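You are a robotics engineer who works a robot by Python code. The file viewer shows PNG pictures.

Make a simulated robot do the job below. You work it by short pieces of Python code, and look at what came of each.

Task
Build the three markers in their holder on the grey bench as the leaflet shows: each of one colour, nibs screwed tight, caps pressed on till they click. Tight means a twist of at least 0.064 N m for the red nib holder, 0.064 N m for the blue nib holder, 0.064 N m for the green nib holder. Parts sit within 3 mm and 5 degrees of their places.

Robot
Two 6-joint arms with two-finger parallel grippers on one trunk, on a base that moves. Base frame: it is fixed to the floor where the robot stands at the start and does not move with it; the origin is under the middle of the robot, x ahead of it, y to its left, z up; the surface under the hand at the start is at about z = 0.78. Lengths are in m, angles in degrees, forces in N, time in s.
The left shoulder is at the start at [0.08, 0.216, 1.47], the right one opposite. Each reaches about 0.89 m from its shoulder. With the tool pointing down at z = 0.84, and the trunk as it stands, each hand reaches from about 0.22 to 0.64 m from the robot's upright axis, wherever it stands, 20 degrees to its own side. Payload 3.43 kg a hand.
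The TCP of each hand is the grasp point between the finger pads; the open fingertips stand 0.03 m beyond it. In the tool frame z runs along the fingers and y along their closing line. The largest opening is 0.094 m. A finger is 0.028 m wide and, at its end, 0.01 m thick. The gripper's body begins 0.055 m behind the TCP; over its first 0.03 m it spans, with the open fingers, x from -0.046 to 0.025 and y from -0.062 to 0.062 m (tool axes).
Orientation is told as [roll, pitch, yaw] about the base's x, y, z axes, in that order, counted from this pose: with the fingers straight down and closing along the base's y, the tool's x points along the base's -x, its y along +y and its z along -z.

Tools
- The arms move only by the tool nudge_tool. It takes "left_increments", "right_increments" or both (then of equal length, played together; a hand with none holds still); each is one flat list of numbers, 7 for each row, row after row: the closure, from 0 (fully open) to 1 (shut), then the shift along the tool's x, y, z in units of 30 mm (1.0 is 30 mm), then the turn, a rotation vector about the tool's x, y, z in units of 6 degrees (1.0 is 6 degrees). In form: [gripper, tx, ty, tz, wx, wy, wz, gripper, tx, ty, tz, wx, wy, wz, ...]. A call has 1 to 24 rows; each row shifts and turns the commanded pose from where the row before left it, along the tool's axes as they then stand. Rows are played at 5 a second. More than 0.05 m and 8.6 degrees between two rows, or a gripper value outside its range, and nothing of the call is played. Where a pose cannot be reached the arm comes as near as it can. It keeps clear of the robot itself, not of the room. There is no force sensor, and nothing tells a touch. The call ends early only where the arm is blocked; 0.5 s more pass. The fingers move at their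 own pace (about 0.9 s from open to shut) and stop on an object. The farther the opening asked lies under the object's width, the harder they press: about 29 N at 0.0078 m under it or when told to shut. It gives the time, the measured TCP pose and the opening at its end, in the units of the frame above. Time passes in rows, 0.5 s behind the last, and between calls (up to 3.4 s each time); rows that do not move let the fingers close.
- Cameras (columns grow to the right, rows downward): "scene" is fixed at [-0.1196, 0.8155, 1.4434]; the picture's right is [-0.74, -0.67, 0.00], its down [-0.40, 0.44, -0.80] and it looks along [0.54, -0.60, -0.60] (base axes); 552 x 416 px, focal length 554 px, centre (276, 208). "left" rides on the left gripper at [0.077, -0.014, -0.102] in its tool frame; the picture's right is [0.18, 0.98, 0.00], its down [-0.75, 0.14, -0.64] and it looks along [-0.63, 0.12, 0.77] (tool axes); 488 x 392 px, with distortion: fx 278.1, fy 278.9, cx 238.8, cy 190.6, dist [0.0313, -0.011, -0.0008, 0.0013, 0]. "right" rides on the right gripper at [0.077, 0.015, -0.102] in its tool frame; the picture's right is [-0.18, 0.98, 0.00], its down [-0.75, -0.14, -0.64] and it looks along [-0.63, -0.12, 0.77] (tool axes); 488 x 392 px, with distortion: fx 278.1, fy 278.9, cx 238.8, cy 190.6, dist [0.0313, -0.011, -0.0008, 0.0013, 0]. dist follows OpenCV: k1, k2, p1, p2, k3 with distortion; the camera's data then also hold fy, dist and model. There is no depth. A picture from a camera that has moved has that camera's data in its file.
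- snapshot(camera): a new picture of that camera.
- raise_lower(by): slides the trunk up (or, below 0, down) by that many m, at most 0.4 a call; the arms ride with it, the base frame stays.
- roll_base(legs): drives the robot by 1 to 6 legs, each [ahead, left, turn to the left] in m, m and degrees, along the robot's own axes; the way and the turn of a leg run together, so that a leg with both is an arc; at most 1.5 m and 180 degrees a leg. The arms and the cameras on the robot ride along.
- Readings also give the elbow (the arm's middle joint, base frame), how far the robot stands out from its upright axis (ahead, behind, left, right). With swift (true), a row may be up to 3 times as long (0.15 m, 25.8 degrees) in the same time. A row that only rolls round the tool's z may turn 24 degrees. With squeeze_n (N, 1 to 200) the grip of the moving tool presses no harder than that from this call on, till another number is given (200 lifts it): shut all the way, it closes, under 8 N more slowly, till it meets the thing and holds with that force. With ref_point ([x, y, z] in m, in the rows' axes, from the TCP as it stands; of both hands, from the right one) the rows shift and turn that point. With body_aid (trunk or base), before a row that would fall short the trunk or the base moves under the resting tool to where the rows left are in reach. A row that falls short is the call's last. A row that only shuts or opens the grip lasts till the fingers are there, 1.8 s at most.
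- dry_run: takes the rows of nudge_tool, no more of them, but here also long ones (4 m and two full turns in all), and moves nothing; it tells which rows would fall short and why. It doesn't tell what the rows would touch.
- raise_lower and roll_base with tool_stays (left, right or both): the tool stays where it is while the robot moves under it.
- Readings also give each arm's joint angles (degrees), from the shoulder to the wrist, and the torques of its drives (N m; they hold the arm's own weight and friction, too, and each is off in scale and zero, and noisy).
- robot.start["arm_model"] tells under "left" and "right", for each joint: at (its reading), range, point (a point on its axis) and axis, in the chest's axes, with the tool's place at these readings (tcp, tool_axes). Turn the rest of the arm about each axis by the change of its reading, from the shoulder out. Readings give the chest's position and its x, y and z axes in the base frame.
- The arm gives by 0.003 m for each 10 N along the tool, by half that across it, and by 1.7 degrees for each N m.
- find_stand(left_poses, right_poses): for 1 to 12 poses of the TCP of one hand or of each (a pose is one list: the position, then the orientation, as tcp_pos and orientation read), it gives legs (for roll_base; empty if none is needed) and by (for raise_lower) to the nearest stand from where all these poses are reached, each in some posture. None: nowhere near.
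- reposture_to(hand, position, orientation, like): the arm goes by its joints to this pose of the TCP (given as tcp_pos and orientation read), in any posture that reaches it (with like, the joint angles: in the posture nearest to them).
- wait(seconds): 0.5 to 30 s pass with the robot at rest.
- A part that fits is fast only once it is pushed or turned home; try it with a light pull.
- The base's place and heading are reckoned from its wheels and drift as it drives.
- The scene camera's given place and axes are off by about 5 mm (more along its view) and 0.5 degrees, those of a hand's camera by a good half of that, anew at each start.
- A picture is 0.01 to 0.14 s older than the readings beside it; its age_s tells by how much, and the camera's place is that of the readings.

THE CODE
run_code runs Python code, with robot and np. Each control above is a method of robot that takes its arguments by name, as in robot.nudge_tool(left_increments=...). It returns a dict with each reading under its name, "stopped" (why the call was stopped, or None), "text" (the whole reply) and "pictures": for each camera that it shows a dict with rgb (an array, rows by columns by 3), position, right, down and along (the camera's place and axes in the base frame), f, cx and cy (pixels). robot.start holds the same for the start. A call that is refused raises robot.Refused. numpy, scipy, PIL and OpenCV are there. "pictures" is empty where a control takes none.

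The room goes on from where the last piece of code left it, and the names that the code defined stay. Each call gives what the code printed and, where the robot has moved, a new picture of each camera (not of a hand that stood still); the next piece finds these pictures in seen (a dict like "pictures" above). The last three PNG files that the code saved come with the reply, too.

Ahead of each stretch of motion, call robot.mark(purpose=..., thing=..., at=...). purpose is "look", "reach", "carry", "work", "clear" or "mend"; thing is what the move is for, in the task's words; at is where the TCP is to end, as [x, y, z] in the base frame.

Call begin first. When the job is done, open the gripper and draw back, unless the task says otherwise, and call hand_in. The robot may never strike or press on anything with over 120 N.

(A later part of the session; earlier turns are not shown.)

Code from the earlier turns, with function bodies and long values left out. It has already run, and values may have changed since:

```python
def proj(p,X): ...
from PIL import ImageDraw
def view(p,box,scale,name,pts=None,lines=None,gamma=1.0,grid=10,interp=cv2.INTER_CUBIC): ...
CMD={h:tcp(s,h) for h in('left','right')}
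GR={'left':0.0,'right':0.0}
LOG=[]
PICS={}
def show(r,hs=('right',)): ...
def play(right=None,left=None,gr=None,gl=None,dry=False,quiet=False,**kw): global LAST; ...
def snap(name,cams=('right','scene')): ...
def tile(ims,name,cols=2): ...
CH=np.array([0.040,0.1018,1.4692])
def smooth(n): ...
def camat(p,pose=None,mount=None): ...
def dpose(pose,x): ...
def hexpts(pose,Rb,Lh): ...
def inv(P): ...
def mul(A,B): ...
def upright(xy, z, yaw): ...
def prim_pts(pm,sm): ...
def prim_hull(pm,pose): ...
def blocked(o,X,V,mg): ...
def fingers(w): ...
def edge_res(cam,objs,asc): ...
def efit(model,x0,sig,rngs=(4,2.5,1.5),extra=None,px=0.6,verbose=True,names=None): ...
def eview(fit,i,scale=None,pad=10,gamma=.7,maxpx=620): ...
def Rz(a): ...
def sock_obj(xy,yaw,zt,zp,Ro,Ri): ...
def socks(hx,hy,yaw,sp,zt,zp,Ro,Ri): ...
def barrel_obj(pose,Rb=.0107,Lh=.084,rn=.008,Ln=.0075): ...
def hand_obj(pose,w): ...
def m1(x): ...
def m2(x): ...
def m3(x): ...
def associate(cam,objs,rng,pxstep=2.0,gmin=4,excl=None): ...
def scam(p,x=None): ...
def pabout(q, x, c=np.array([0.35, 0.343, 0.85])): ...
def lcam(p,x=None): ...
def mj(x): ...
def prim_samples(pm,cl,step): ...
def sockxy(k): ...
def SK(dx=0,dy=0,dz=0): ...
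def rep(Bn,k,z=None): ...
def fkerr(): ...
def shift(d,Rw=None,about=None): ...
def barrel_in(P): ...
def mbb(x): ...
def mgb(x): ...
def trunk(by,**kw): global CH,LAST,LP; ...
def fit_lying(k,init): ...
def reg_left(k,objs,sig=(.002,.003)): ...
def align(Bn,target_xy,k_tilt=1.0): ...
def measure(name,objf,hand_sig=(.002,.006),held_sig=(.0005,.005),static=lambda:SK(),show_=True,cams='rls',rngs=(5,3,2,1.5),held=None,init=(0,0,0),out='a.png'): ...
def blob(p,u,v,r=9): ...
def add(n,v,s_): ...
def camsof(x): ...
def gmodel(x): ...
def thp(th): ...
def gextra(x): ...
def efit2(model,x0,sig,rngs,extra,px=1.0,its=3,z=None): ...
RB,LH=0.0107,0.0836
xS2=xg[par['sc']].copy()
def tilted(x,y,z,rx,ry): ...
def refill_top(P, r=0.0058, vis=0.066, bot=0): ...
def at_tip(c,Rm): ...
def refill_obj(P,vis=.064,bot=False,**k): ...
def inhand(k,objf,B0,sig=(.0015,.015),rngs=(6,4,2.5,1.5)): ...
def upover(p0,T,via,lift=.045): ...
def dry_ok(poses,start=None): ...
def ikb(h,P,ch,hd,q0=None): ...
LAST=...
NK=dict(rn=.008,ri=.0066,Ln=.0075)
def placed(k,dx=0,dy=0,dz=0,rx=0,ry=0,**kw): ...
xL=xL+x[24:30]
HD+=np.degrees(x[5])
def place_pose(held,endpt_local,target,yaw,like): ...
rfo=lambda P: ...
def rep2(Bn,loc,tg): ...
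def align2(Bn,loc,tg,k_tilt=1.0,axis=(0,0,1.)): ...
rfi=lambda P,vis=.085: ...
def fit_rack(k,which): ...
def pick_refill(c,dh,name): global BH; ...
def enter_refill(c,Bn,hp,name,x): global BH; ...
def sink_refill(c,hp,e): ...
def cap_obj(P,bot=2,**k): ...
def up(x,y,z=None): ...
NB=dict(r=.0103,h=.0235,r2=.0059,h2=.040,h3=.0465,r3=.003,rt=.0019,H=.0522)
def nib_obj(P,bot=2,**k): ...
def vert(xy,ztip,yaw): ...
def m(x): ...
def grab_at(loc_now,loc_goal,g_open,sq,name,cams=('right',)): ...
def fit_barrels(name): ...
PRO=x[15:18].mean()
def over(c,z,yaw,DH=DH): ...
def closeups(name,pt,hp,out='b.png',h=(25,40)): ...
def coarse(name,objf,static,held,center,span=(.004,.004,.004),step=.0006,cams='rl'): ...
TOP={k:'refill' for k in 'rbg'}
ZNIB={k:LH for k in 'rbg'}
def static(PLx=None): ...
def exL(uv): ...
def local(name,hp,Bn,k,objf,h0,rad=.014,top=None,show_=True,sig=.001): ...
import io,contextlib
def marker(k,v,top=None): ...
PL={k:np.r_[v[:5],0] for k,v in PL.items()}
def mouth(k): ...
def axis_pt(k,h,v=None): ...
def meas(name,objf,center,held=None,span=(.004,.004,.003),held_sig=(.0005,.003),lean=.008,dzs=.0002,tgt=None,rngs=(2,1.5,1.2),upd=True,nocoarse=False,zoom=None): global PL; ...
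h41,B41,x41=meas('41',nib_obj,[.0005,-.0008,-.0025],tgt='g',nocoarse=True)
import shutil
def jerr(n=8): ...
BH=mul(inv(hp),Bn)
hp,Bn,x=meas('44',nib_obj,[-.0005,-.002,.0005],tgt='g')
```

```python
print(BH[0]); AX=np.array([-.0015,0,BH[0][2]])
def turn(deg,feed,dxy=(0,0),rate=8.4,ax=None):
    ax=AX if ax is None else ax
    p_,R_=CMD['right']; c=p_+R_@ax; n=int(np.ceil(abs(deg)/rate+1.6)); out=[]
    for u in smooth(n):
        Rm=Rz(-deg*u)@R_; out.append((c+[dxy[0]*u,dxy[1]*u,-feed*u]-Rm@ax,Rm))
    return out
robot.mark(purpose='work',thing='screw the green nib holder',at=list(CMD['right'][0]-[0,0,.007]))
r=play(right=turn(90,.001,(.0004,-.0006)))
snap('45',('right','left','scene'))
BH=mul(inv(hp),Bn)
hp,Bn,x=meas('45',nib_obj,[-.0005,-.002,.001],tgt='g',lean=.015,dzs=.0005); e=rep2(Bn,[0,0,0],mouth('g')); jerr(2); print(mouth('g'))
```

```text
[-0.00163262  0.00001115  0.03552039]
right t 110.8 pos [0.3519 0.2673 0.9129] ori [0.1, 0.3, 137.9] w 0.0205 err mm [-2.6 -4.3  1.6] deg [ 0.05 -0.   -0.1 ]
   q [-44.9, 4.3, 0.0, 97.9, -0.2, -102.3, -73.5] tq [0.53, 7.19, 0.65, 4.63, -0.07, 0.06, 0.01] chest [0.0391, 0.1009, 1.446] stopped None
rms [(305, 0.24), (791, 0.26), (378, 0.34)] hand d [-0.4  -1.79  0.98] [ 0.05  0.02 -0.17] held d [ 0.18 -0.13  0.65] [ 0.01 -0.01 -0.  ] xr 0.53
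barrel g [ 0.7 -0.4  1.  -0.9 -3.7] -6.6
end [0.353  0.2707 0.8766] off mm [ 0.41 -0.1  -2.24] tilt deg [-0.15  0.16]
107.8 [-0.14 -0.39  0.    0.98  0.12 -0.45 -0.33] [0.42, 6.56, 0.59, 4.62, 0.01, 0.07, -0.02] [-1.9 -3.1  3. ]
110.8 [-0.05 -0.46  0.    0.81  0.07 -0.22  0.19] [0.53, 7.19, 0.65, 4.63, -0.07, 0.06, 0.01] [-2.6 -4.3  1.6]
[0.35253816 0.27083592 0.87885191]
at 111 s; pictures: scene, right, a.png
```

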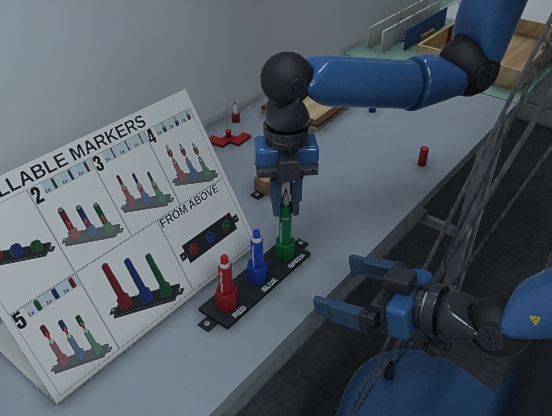

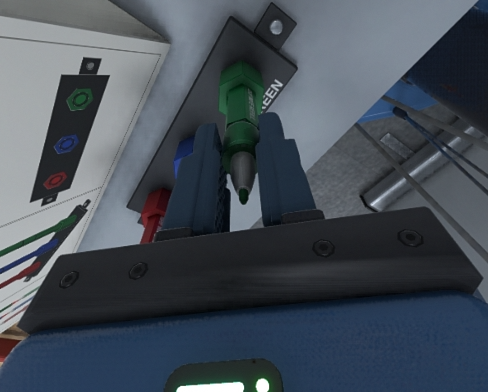

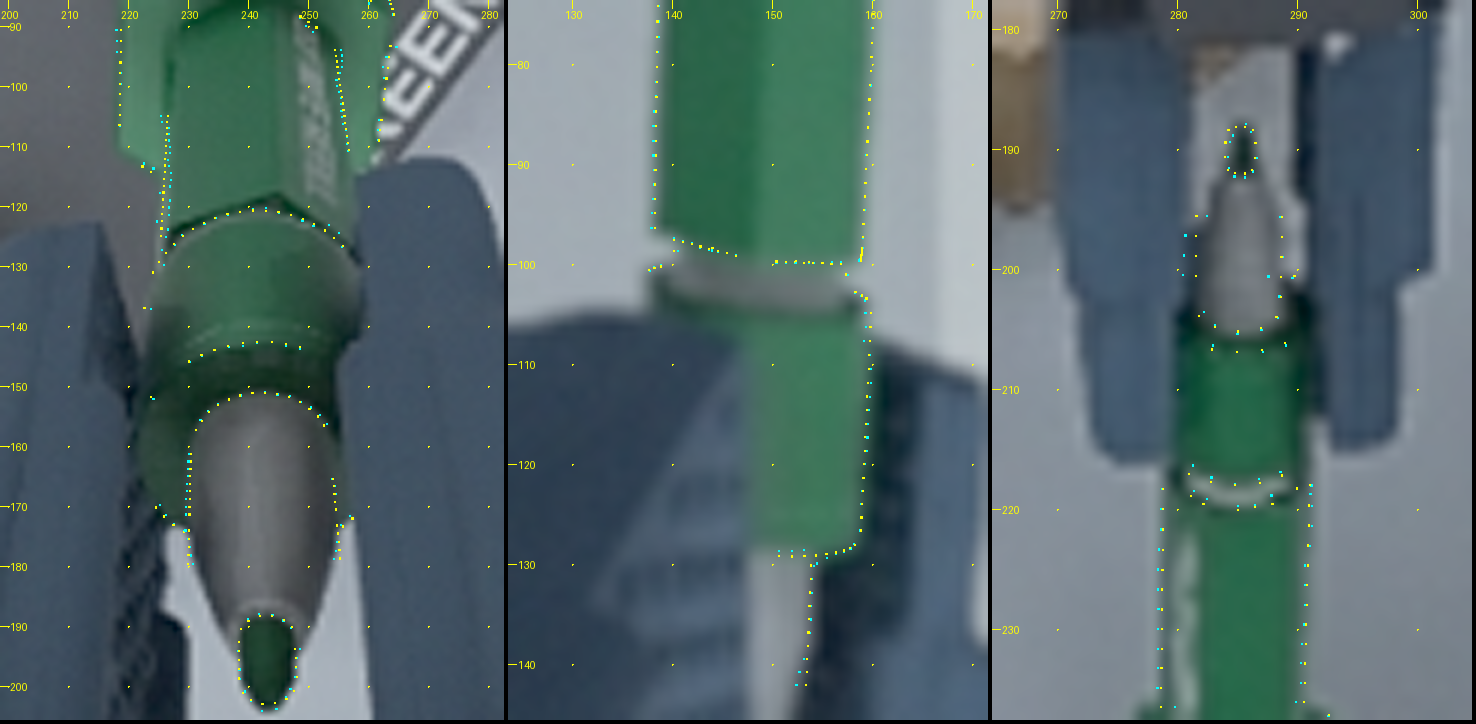

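```python
BH=mul(inv(hp),Bn); x45=x.copy()
r=play(right=turn(120,.0014))
snap('46',('right','left','scene'))
hp,Bn,x=meas('46',nib_obj,x[:3],tgt='g',lean=.015,dzs=.0005,span=(.003,.003,.002)); e=rep2(Bn,[0,0,0],mouth('g')); jerr(2); print(mouth('g'))
```

```text
right t 114.3 pos [0.35   0.2671 0.9137] ori [0.2, 0.6, 18.0] w 0.0205 err mm [-2.3 -4.8  3.8] deg [-0.02  0.27 -0.  ]
   q [-44.8, 4.2, 0.0, 97.8, 0.6, -102.3, 46.5] tq [1.19, 6.0, 0.59, 4.05, -0.13, 0.1, 0.02] chest [0.0381, 0.1013, 1.4454] stopped None
rms [(645, 0.29), (757, 0.25), (327, 0.33)] hand d [-0.06 -1.62  0.94] [-0.11  0.23 -0.19] held d [ 0.47 -0.03 -1.02] [-0.07 -0.01 -0.  ] xr 0.5
barrel g [ 0.8 -0.2  1.2  4.3  7.2] -6.4
end [0.353  0.2705 0.8762] off mm [-0.61 -0.08 -2.79] tilt deg [0.51 0.08]
110.8 [-0.05 -0.46  0.    0.81  0.07 -0.22  0.19] [0.53, 7.19, 0.65, 4.63, -0.07, 0.06, 0.01] [-2.6 -4.3  1.6]
114.3 [ 0.04 -0.38  0.    0.75  0.25 -0.53  0.06] [1.19, 6.0, 0.59, 4.05, -0.13, 0.1, 0.02] [-2.3 -4.8  3.8]
[0.35360735 0.27057648 0.87897659]
at 114 s; pictures: scene, right, a.png
```

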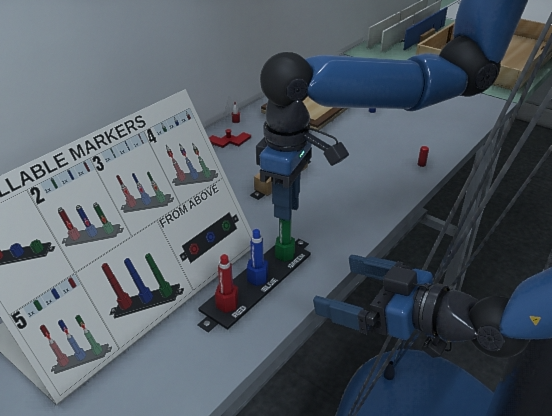

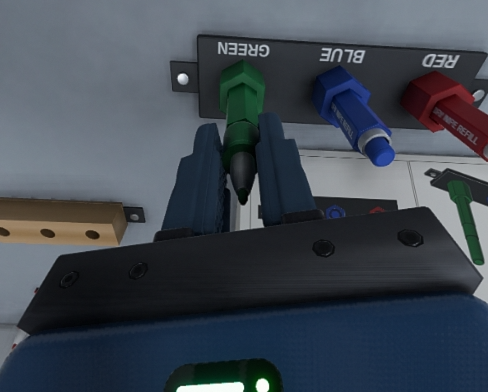

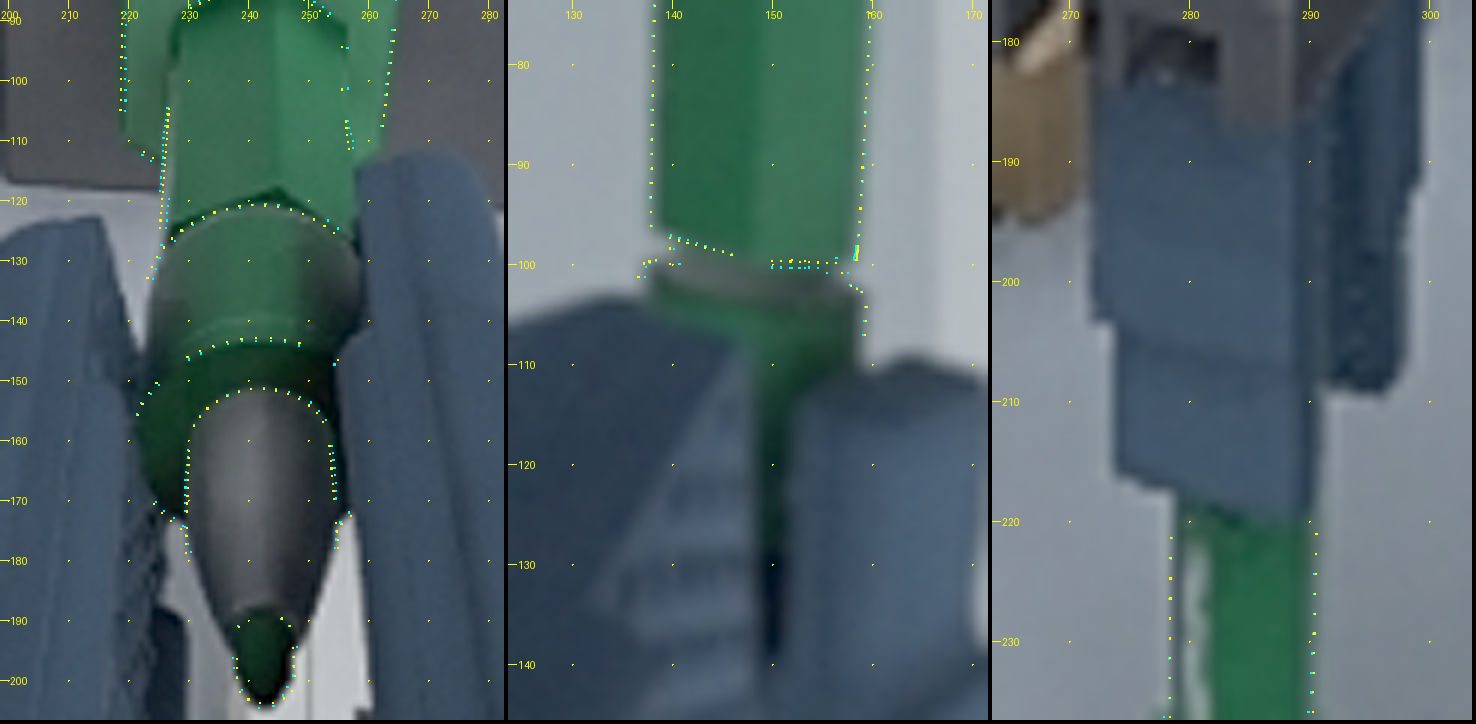

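```python
BH=mul(inv(hp),Bn)
r=play(right=turn(120,.0002,(-.0005,0)))
snap('47',('right','left','scene'))
hp,Bn,x=meas('47',nib_obj,x[:3],tgt='g',lean=.015,dzs=.0005,span=(.003,.003,.002)); e=rep2(Bn,[0,0,0],mouth('g')); jerr(2); print(mouth('g'))
tile([view(PICS[f'{k}_l'],(132,88,166,118),11,None,gamma=.65,grid=5) for k in(43,44,45,46,47)],'b.png',3)
```

```text
right t 117.8 pos [0.3511 0.2696 0.9133] ori [-0.2, 0.2, -101.8] w 0.0205 err mm [-2.  -4.   3.6] deg [-0.06  0.36  0.2 ]
   q [-44.9, 4.4, 0.0, 97.5, 0.3, -101.8, 166.2] tq [0.79, 7.41, 0.72, 4.39, -0.07, 0.2, -0.02] chest [0.0381, 0.1009, 1.4454] stopped None
rms [(296, 0.27), (760, 0.26), (336, 0.33)] hand d [-0.38 -2.09  0.88] [-0.02  0.05 -0.01] held d [0.01 0.16 0.11] [ 0.04 -0.    0.  ] xr 0.33
barrel g [ 0.8 -0.1  1.4  9.4  7.6] -6.1
end [0.3527 0.2705 0.8758] off mm [-0.96  0.3  -3.36] tilt deg [-0.08 -0.22]
114.3 [ 0.04 -0.38  0.    0.75  0.25 -0.53  0.06] [1.19, 6.0, 0.59, 4.05, -0.13, 0.1, 0.02] [-2.3 -4.8  3.8]
117.8 [ 0.14 -0.22  0.    0.53  0.35 -0.56 -0.35] [0.79, 7.41, 0.72, 4.39, -0.07, 0.2, -0.02] [-2.  -4.   3.6]
[0.35365644 0.27023101 0.87917825]
at 118 s; pictures: scene, right, a.png, b.png
```

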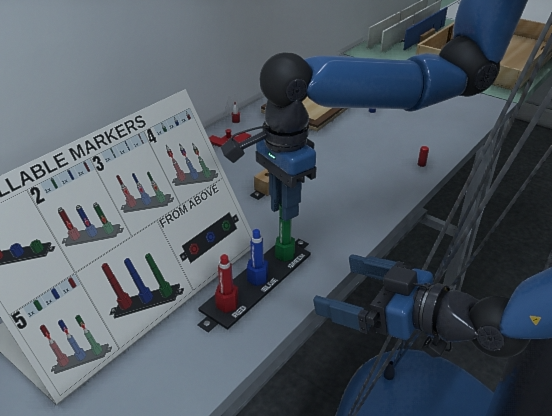

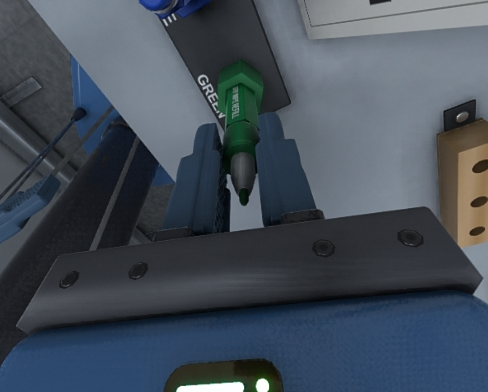

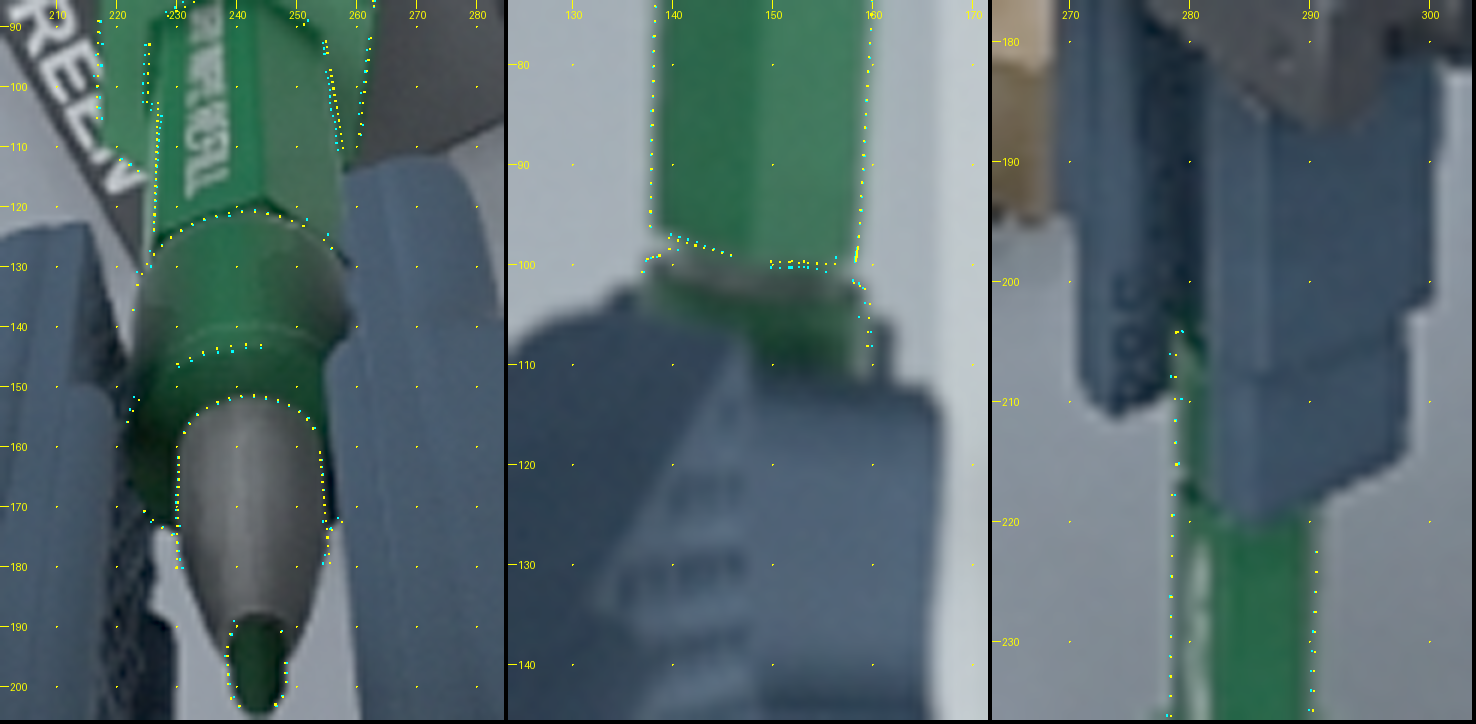

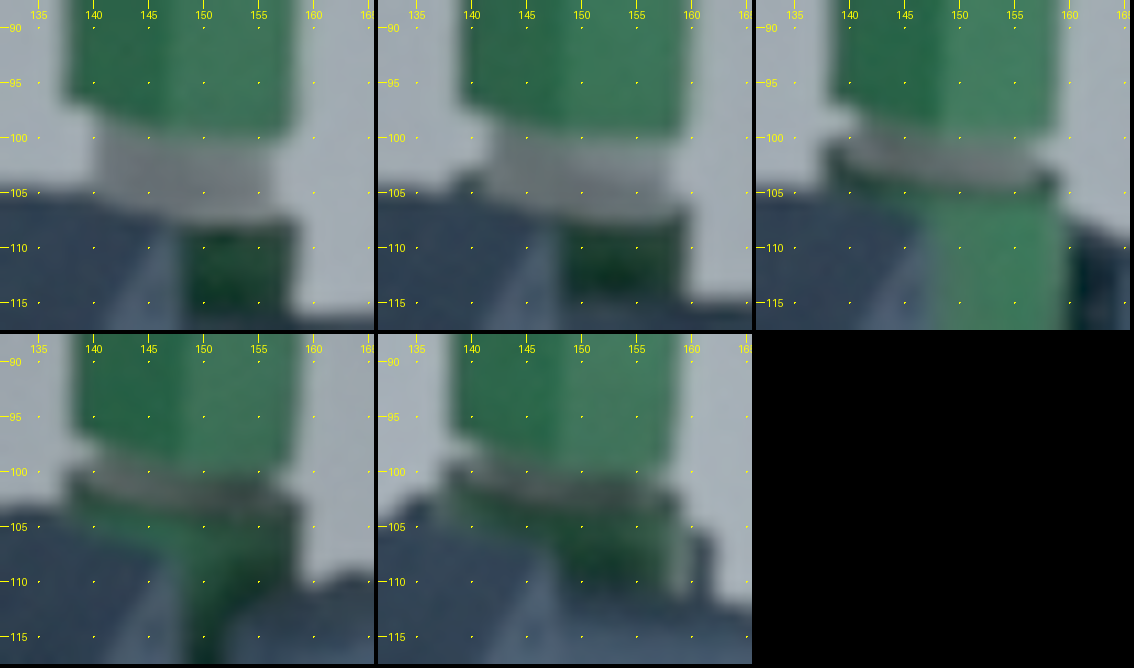

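```python
def roll(deg,start=None,rate=22):
    p_,R_=CMD['right'] if start is None else start; n=int(np.ceil(abs(deg)/rate+1.6))
    return [(p_,R_@Rz(deg*u)) for u in smooth(n)]
def regrip(back,recentre=(0,0,0),ease=.002,**kw):
    a=shift([0,0,ease]); b=(a[0]+np.array(recentre),a[1]); rl=roll(-back,b,23.5)
    pl=[a,a]+([b] if np.any(recentre) else [])+rl+[rl[-1]]
    return play(right=pl,gr=[1.0]+[.66]*(len(pl)-2)+[1.0],**kw)
Rm=CMD['right'][1]; rc=Rm@[AX[0],0,0]+[-.0005,0,0]
r=regrip(330,rc)
snap('48',('right','left','scene'))
BH=(np.array([0,0,BH[0][2]]),BH[1])
hp,Bn,x=meas('48',nib_obj,[-.0004,-.002,-.001],tgt='g',lean=.015,dzs=.0005,span=(.003,.003,.002),held_sig=(.001,.003)); e=rep2(Bn,[0,0,0],mouth('g')); jerr(2); print(mouth('g'),mul(inv(hp),Bn)[0])
```

```text
right t 123.8 pos [0.3495 0.2681 0.913 ] ori [0.1, 0.3, -132.0] w 0.0205 err mm [-2.8 -4.1  1.3] deg [-0.14 -0.07 -0.  ]
   q [-45.4, 4.0, 0.0, 98.1, -0.2, -101.9, -163.2] tq [0.36, 7.98, 0.6, 5.19, 0.0, 0.04, -0.03] chest [0.039, 0.1017, 1.4472] stopped None
rms [(472, 0.32), (751, 0.25), (324, 0.33)] hand d [-1.19 -1.64 -1.9 ] [-0.14  0.05  0.01] held d [ 0.78 -0.12 -0.57] [-0.04 -0.02 -0.  ] xr 0.54
barrel g [ 0.9 -0.2  1.4 -1.1  9.4] -6.1
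end [0.3517 0.2713 0.8757] off mm [-2.26  0.29 -3.49] tilt deg [-0.1  -0.07]
117.8 [ 0.14 -0.22  0.    0.53  0.35 -0.56 -0.35] [0.79, 7.41, 0.72, 4.39, -0.07, 0.2, -0.02] [-2.  -4.   3.6]
123.8 [-0.34 -0.38  0.    0.49 -0.15 -0.25  0.23] [0.36, 7.98, 0.6, 5.19, 0.0, 0.04, -0.03] [-2.8 -4.1  1.3]
[0.3539161  0.27098766 0.87921558] [ 0.00077527 -0.00012146  0.03407771]
at 124 s; pictures: scene, right, a.png
```

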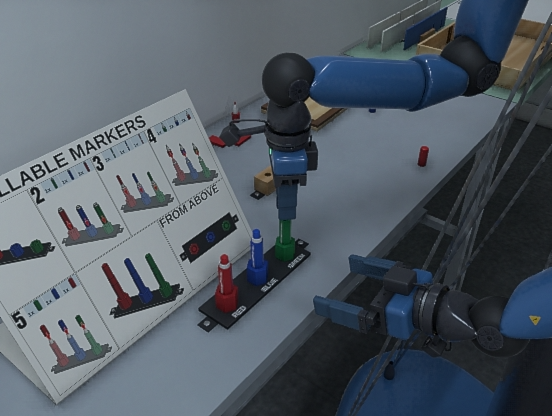

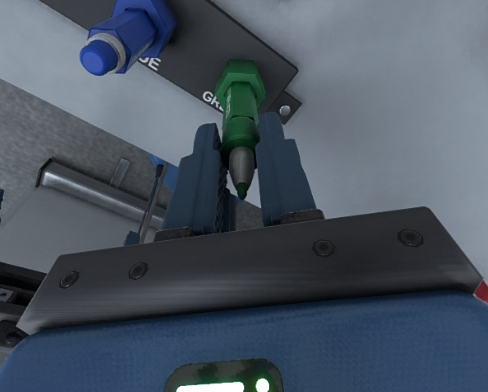

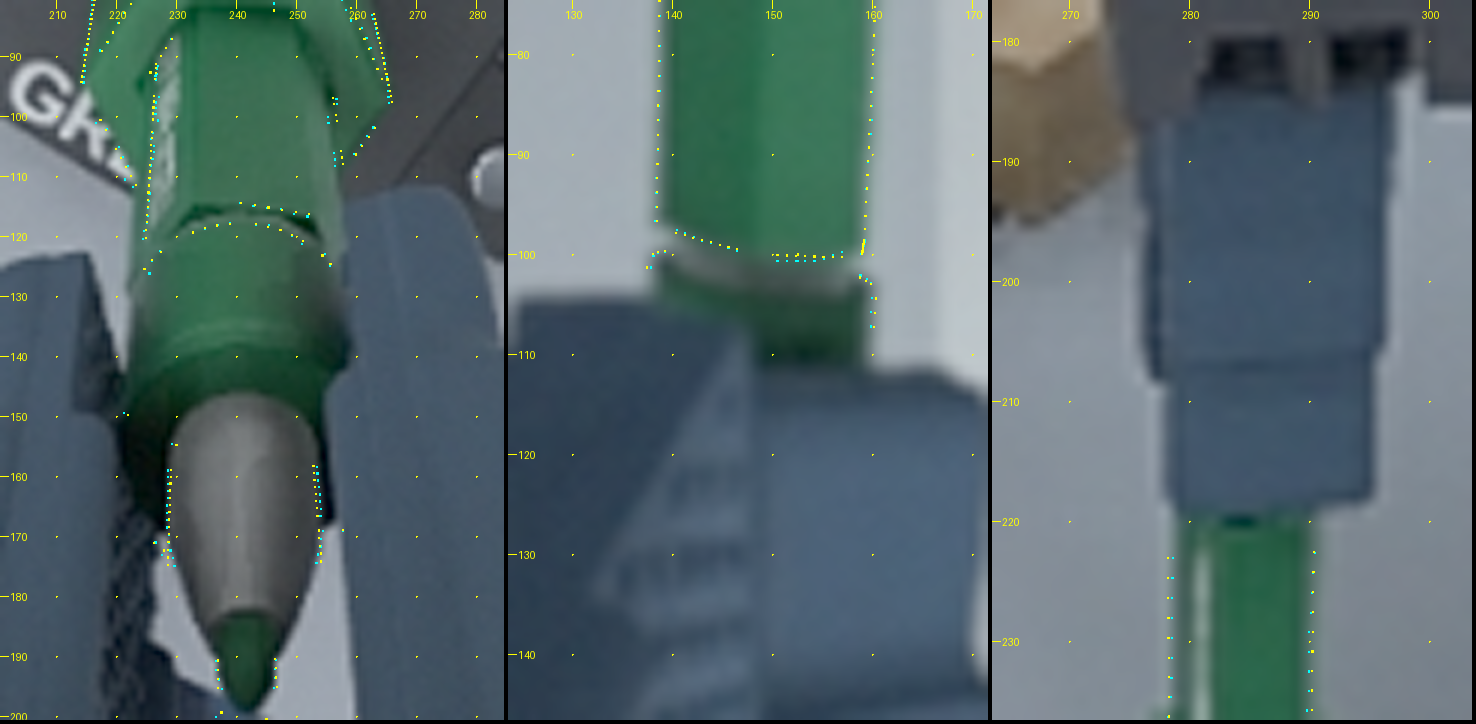

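```python
def inhand_nib(k,z0=None,xs=(-.002,0,.002)):
    best=None
    for x_ in xs:
        with contextlib.redirect_stdout(io.StringIO()): P,ft=inhand(k,lambda P:nib_obj(P,bot=0),(np.array([x_,0,BH[0][2] if z0 is None else z0]),np.diag([-1.,1,-1])),sig=(.0015,.008),rngs=(3,2,1.5))
        rr=edge_res(ft[0][0][0],ft[0][0][1],ft[1][0]); sc_=(np.abs(rr)<.35).sum()
        if best is None or sc_>best[0]: best=(sc_,P,ft)
    print('in hand',(best[1][0]*1000).round(2),best[0]); return best[1],best[2]
for k in(40,44,45,46,47): inhand_nib(f'{k}_r',.0352)
P,ft=inhand_nib('48_r',.0350); tile([eview(ft,0,7)],'a.png')
try:
    print(robot.dry_run(right_increments=[1,0,0,0,0,0,3.5]*3,ref_point=[.0015,0,0.035])['text'])
except Exception as ex: print('refused',ex)
```

```text
in hand [-0.85  0.01 35.41] 69
in hand [-0.94  0.08 35.42] 76
in hand [-1.12  0.07 35.69] 63
in hand [-1.26 -0.03 35.65] 65
in hand [-0.96  0.04 35.11] 76
in hand [ 1.8   0.26 35.39] 72
every row is in reach
at 124 s; pictures: scene, a.png
```

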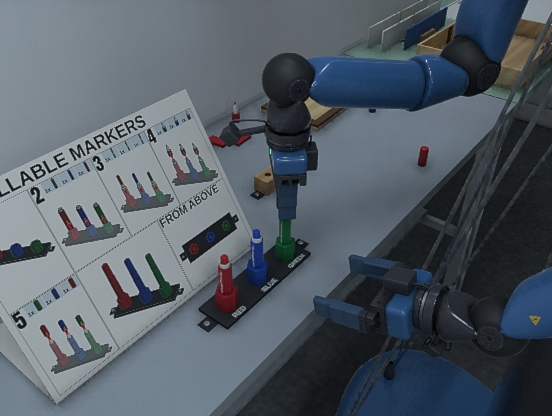

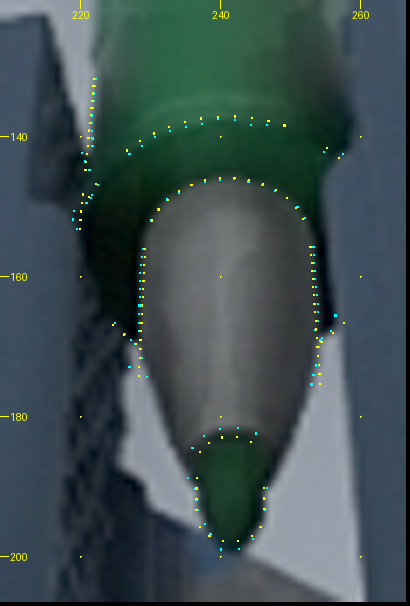

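```python
def stroke(deg,ax,press=.0015,rate=20,dxy=(0,0),quiet=False):
    """press lightly, then roll clockwise about the marker's axis"""
    global LAST
    p_,R_=CMD['right']; n=int(np.ceil(abs(deg)/rate+1.6)); us=np.diff(np.r_[0,smooth(n)])*deg; d=np.array([dxy[0],dxy[1],-press])
    inc=([1.0,*(R_.T@d/.03),0,0,0] if np.any(d) else [])+sum([[1.0,0,0,0,0,0,float(u/6)] for u in us],[])
    r=robot.nudge_tool(right_increments=[float(v) for v in inc],ref_point=[float(v) for v in ax])
    R2=R_@Rz(deg); CMD['right']=(p_+d+R_@ax-R2@ax,R2); GR['right']=1.0; LAST=r; LOG.append(({h:CMD[h] for h in CMD},{k:v for k,v in r.items() if k!='pictures'}))
    if not quiet: show(r)
    return r
AX=np.array([.0015,0,.035]); BH=(np.array([.0015,0,.0352]),BH[1])
r=stroke(330,AX,.0015)
snap('49',('right','left','scene'))
def gapview(names,k,out='b.png'):
    u,v=proj(lcam(PICS[f'{names[0]}_l'],xL),axis_pt(k,LH))[0]
    tile([view(PICS[f'{n}_l'],(u-17,v-12,u+17,v+18),11,None,gamma=.65,grid=5) for n in names],out,4)
gapview([47,48,49],'g'); P,ft=inhand_nib('49_r',.0350); jerr(2)
```

```text
right t 128.3 pos [0.351  0.268  0.9117] ori [0.2, 0.2, -101.9] w 0.0205 err mm [-2.  -3.8  1.5] deg [-0.14 -0.03  0.1 ]
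   q [-45.1, 4.0, 0.0, 97.9, -0.1, -101.6, 166.5] tq [1.39, 8.65, 0.7, 5.13, -0.06, 0.32, -0.02] chest [0.0391, 0.1019, 1.4472] stopped None
in hand [ 1.82  0.18 35.43] 78
123.8 [-0.34 -0.38  0.    0.49 -0.15 -0.25  0.23] [0.36, 7.98, 0.6, 5.19, 0.0, 0.04, -0.03] [-2.8 -4.1  1.3]
128.3 [-0.16 -0.36  0.    0.53 -0.06 -0.22  0.05] [1.39, 8.65, 0.7, 5.13, -0.06, 0.32, -0.02] [-2.  -3.8  1.5]
at 128 s; pictures: scene, right, b.png
```

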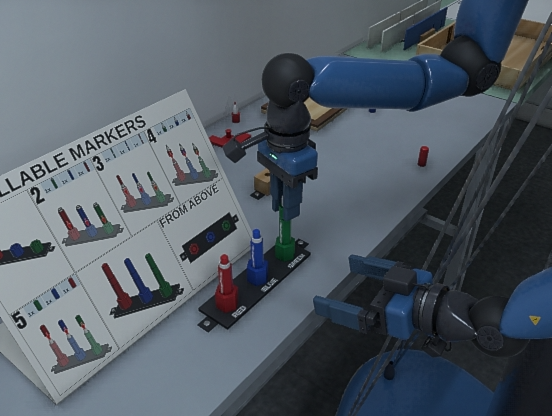

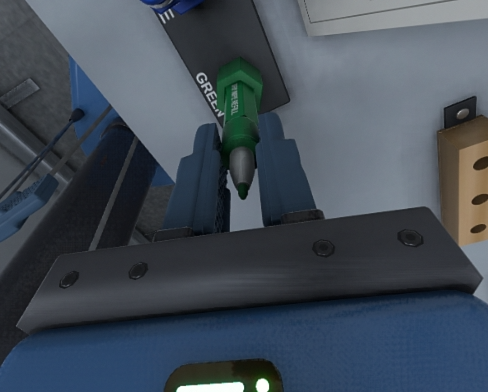

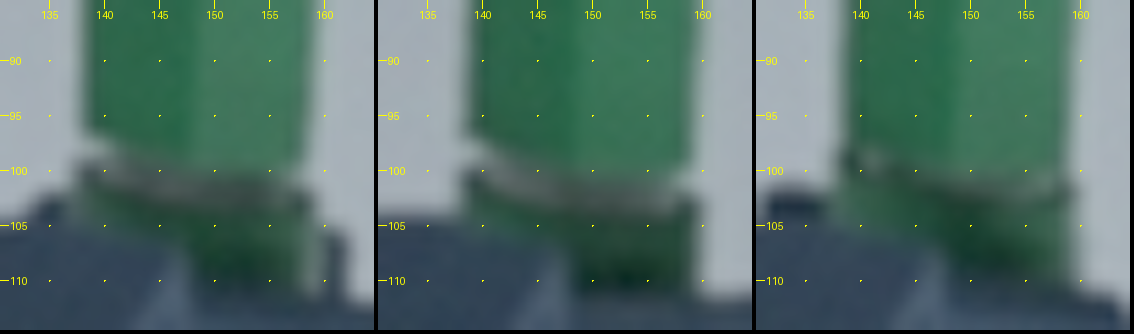

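```python
def regrip(back,recentre=(0,0,0),ease=0,**kw):
    a=shift([0,0,ease]); b=(a[0]+np.array(recentre),a[1]); rl=roll(-back,b,23.5)
    pl=([a] if ease else [])+[a]+([b] if np.any(recentre) else [])+rl+[rl[-1]]
    return play(right=pl,gr=([1.0] if ease else [])+[.66]*(len(pl)-1-(1 if ease else 0))+[1.0],**kw)
r=regrip(330,CMD['right'][1]@[.0012,0,0])
snap('50',('right','left'))
P,ft=inhand_nib('50_r',.0350); AX=np.array([P[0][0]-.0003,0,.035])
r=stroke(330,AX,.0013)
snap('51',('right','left','scene'))
gapview([49,50,51],'g'); P,ft=inhand_nib('51_r',.0350); jerr(3)
```

```text
right t 134.1 pos [0.3512 0.2694 0.9115] ori [-0.2, 0.2, -131.7] w 0.0205 err mm [-2.1 -3.6  1.3] deg [-0.01  0.22  0.3 ]
   q [-45.0, 4.3, 0.0, 97.6, 0.1, -101.8, -163.7] tq [0.53, 8.38, 0.73, 5.3, 0.0, 0.15, 0.01] chest [0.0391, 0.1018, 1.4472] stopped None
in hand [ 0.21  0.17 35.34] 70
right t 138.4 pos [0.3505 0.2696 0.9104] ori [-0.1, 0.4, -102.3] w 0.0205 err mm [-2.7 -3.4  1.5] deg [ 0.12  0.22 -0.3 ]
   q [-45.0, 4.1, 0.0, 97.6, 0.1, -101.3, 166.7] tq [0.52, 7.99, 0.7, 5.91, -0.2, 0.44, -0.06] chest [0.0391, 0.1019, 1.4472] stopped None
in hand [ 0.05  0.08 35.49] 67
128.3 [-0.16 -0.36  0.    0.53 -0.06 -0.22  0.05] [1.39, 8.65, 0.7, 5.13, -0.06, 0.32, -0.02] [-2.  -3.8  1.5]
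134.1 [-0.02 -0.24  0.    0.45  0.15 -0.45 -0.2 ] [0.53, 8.38, 0.73, 5.3, 0.0, 0.15, 0.01] [-2.1 -3.6  1.3]
138.4 [-0.01 -0.42  0.    0.66  0.15 -0.18  0.2 ] [0.52, 7.99, 0.7, 5.91, -0.2, 0.44, -0.06] [-2.7 -3.4  1.5]
at 138 s; pictures: scene, b.png
```

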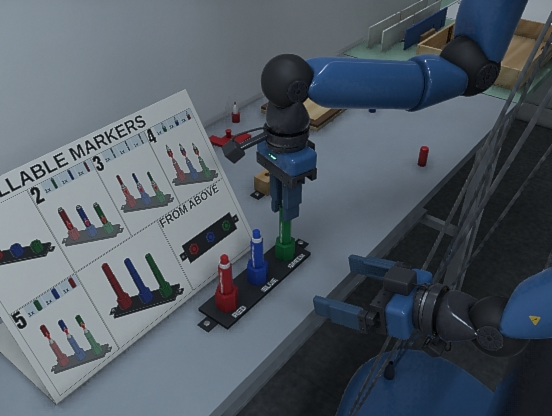

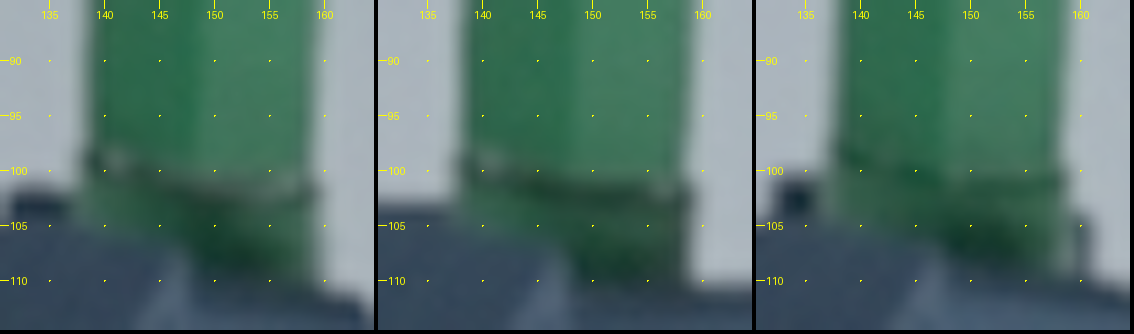

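```python
import inspect
r=robot.snapshot(camera='right'); print(r['text'][:600]); print([k for k in r])
print([k for k in PICS if k[0] in '45'])
gapview([47,48,49,50,51] if '47_l' in PICS else [49,50,51],'g')
```

```text
taken
['stopped', 'text', 'taken', 'pictures']
['4_r', '4_s', '5_r', '5_s', '40_r', '41_r', '41_l', '41_s', '42_r', '42_l', '42_s', '43_r', '43_l', '43_s', '44_r', '44_l', '44_s', '45_r', '45_l', '45_s', '46_r', '46_l', '46_s', '47_r', '47_l', '47_s', '48_r', '48_l', '48_s', '49_r', '49_l', '49_s', '50_r', '50_l', '51_r', '51_l', '51_s']
at 138 s; pictures: b.png
```

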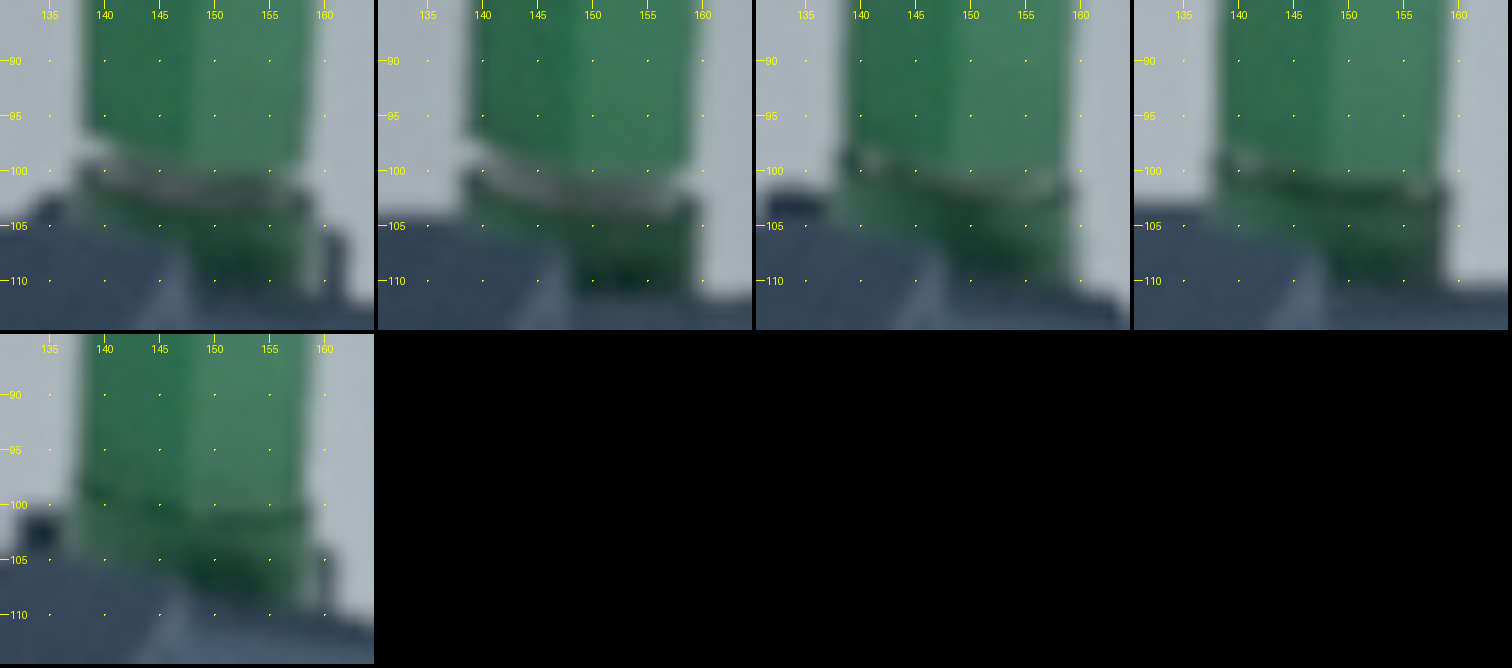

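```python
robot.mark(purpose='work',thing='green nib holder',at=[0.353,0.273,0.909])
r=regrip(190)
snap('52',('right','left'))
P,ft=inhand_nib('52_r'); AX=np.array([P[0][0]-.0003,0,.035])
r=stroke(70,AX,press=0)
snap('53',('right','left','scene'))
gapview([51,52,53],'g')
```

```text
right t 143.0 pos [0.3509 0.2696 0.9106] ori [-0.1, -0.3, 88.1] w 0.0206 err mm [-2.3 -3.4  1.7] deg [0.   0.09 0.1 ]
   q [-45.0, 4.2, 0.0, 97.5, 0.0, -101.4, -23.6] tq [0.52, 8.09, 0.66, 5.0, 0.0, 0.01, -0.04] chest [0.039, 0.1017, 1.4472] stopped None
in hand [ 0.72  0.14 35.34] 65
right t 144.6 pos [0.3495 0.2686 0.9095] ori [0.0, -0.2, 18.1] w 0.0206 err mm [-4.1 -4.1  0.6] deg [-0.23  0.01  0.1 ]
   q [-45.3, 4.3, 0.0, 97.3, -0.2, -101.6, 46.7] tq [-0.47, 8.47, 0.63, 5.14, 0.16, 0.15, 0.03] chest [0.0391, 0.1016, 1.4472] stopped None
at 145 s; pictures: scene, right, b.png
```

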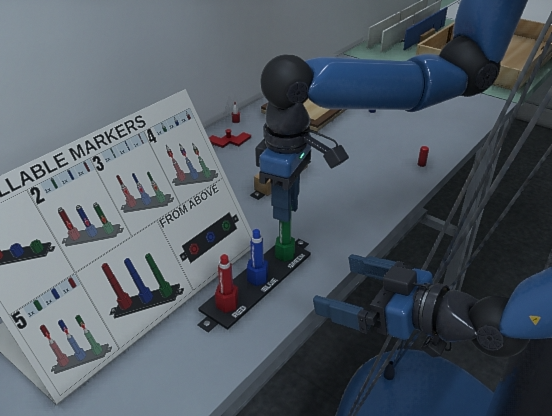

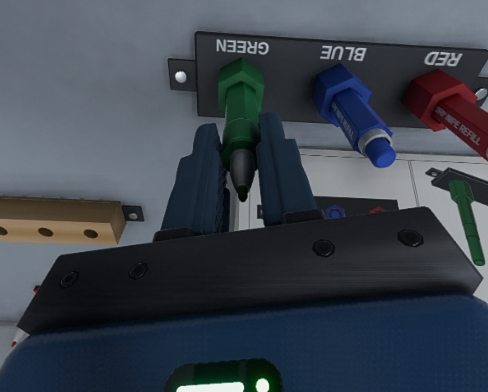

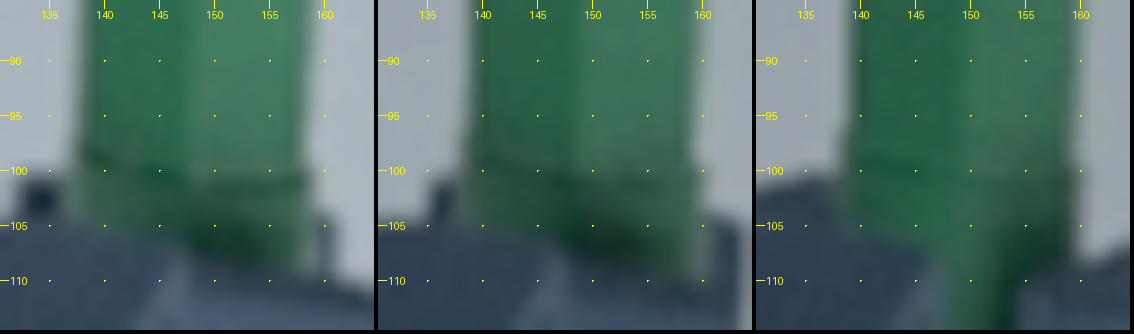

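```python
tile([view(PICS[f'{n}_r'],(205,95,280,210),7,None,gamma=.55) for n in (51,52,53)],'a.png',3)
```

```text
at 145 s; pictures: a.png
```

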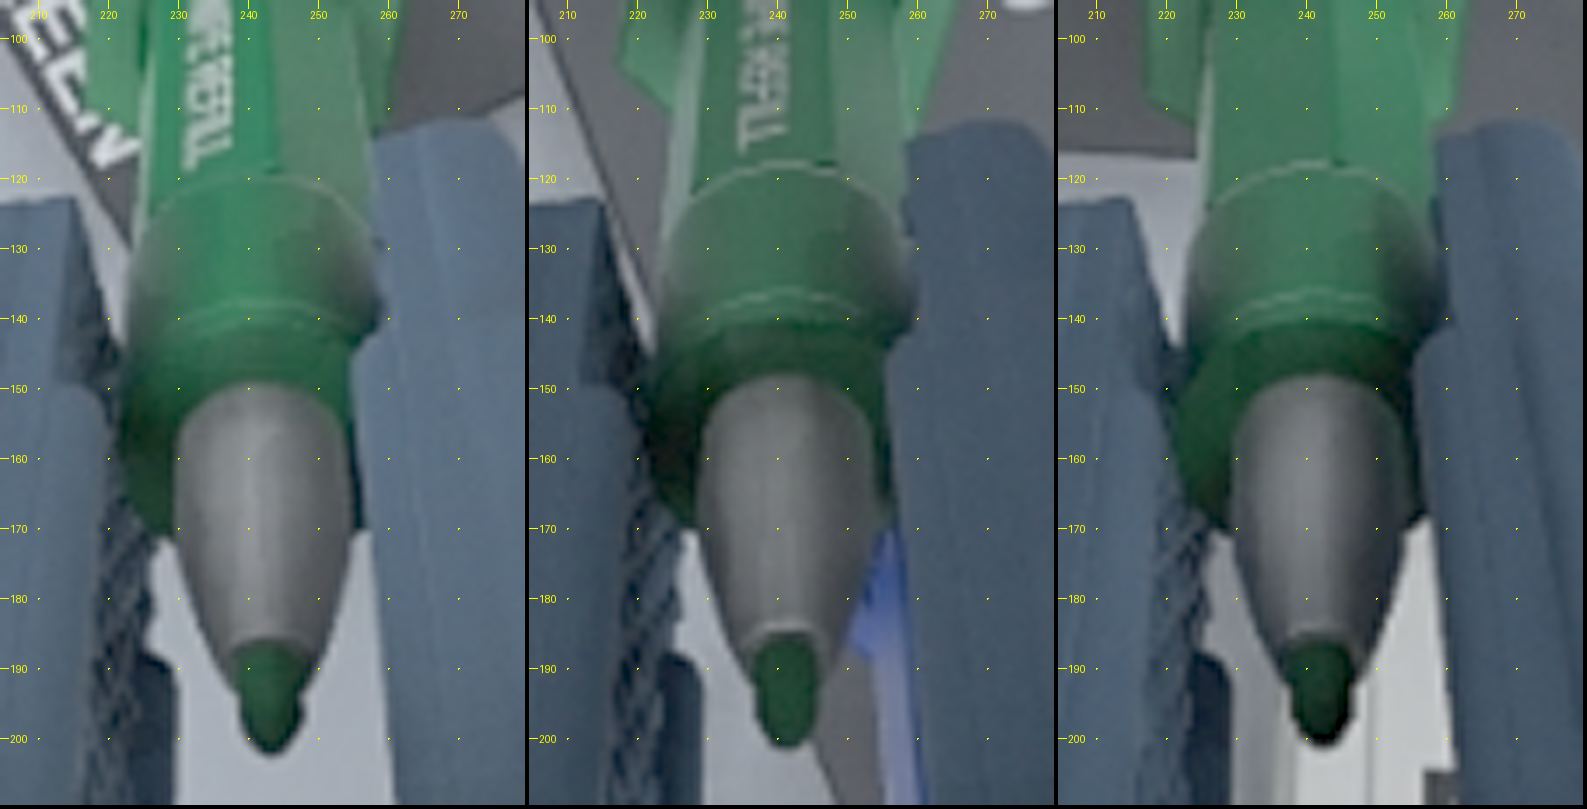

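```python
def tqavg(n=6):
    global LAST
    T=[]
    for i in range(n):
        r=robot.wait(seconds=0.5); T.append(r['right_joint torques']); LAST=r
    T=np.array(T); print(T[:,6],'mean',T.mean(0).round(3),'t',r['clock'],r['right_joint angles']); return T
T=tqavg(6)
b=np.array([rr['right_joint torques'][6] for c,rr in LOG if 'right_joint torques' in rr]); print(b, b[:-10].mean(), b[:-10].std())
```

```text
[-0.08 -0.01 -0.03 -0.01 -0.02 -0.02] mean [ 0.063  8.09   0.602  5.432  0.208  0.23  -0.028] t 147.6 [-45.3, 4.3, 0.0, 97.3, -0.2, -101.6, 46.5]
[-0.03 -0.02 -0.06  0.03 -0.06 -0.04  0.02  0.04 -0.05 -0.02  0.03  0.03  0.03 -0.05 -0.03 -0.09 -0.07  0.02 -0.07 -0.03 -0.04  0.    0.04 -0.06
  0.02  0.04 -0.02 -0.08 -0.03 -0.08  0.01 -0.03  0.01 -0.04 -0.03  0.01 -0.04 -0.02  0.02 -0.01 -0.07 -0.06 -0.03 -0.04  0.02 -0.05 -0.03 -0.02
 -0.09 -0.02  0.01  0.02 -0.02 -0.03 -0.02  0.01 -0.06 -0.04  0.03] -0.02285714285714286 0.03725258517258657
at 148 s; pictures: scene
```

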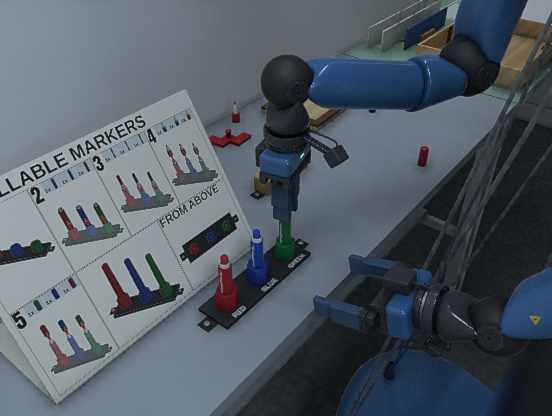

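```python
for n in (46,47,48,49,50,51,52,53):
    p=PICS[f'{n}_r']; print(n,end=' '); P,ft=inhand_nib(f'{n}_r'); print('    tcp z',p['tcp'][0][2],'cmd z',p['cmd'][0][2].round(4),'collar bottom z',(p['tcp'][0][2]-P[0][2]).round(4))
```

```text
46 in hand [-1.26 -0.03 35.65] 65
    tcp z 0.9137 cmd z 0.9099 collar bottom z 0.878
47 in hand [-0.96  0.04 35.11] 76
    tcp z 0.9133 cmd z 0.9097 collar bottom z 0.8782
48 in hand [ 1.76  0.26 35.42] 71
    tcp z 0.913 cmd z 0.9117 collar bottom z 0.8776
49 in hand [ 1.76  0.16 35.53] 78
    tcp z 0.9117 cmd z 0.9102 collar bottom z 0.8762
50 in hand [ 0.04  0.14 35.58] 76
    tcp z 0.9115 cmd z 0.9102 collar bottom z 0.8759
51 in hand [ 0.34  0.07 35.19] 67
    tcp z 0.9104 cmd z 0.9089 collar bottom z 0.8752
52 in hand [ 0.72  0.14 35.34] 65
    tcp z 0.9106 cmd z 0.9089 collar bottom z 0.8753
53 in hand [ 0.41  0.2  35.86] 76
    tcp z 0.9095 cmd z 0.9089 collar bottom z 0.8736
at 148 s; pictures: none, as the robot has not moved
```

```python
def stroke(deg,ax,press=.0015,rate=20,dxy=(0,0),quiet=False,**kw):
    """press lightly, then roll clockwise about the marker's axis"""
    global LAST
    p_,R_=CMD['right']; n=int(np.ceil(abs(deg)/rate+1.6)); us=np.diff(np.r_[0,smooth(n)])*deg; d=np.array([dxy[0],dxy[1],-press])
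    inc=([1.0,*(R_.T@d/.03),0,0,0] if np.any(d) else [])+sum([[1.0,0,0,0,0,0,float(u/6)] for u in us],[])
    r=robot.nudge_tool(right_increments=[float(v) for v in inc],ref_point=[float(v) for v in ax],**kw)
    R2=R_@Rz(deg); CMD['right']=(p_+d+R_@ax-R2@ax,R2); GR['right']=1.0; LAST=r; LOG.append(({h:CMD[h] for h in CMD},{k:v for k,v in r.items() if k!='pictures'}))
    if not quiet: show(r)
    return r
robot.mark(purpose='work',thing='green nib holder',at=[0.353,0.273,0.907])
AX=np.array([.0002,0,.035])
r=stroke(117,AX,press=.002,dxy=(.001,.0005),squeeze_n=15)
snap('54',('right','left','scene'))
P,ft=inhand_nib('54_r')
tile([view(PICS[f'{n}_r'],(205,95,280,210),7,None,gamma=.55) for n in (52,53,54)],'a.png',3)
gapview([51,52,53,54],'g')
```

```text
right t 149.8 pos [0.3509 0.2688 0.9079] ori [-0.3, 0.2, -98.5] w 0.0209 err mm [-3.5 -4.2  1. ] deg [-0.05  0.47  0.5 ]
   q [-44.7, 4.2, 0.0, 97.1, 0.4, -101.3, 162.9] tq [2.01, 8.81, 0.68, 5.8, -0.55, 0.92, 0.18] chest [0.0382, 0.1008, 1.4465] stopped None
in hand [ 1.31  0.11 35.26] 73
at 150 s; pictures: scene, right, a.png, b.png
```

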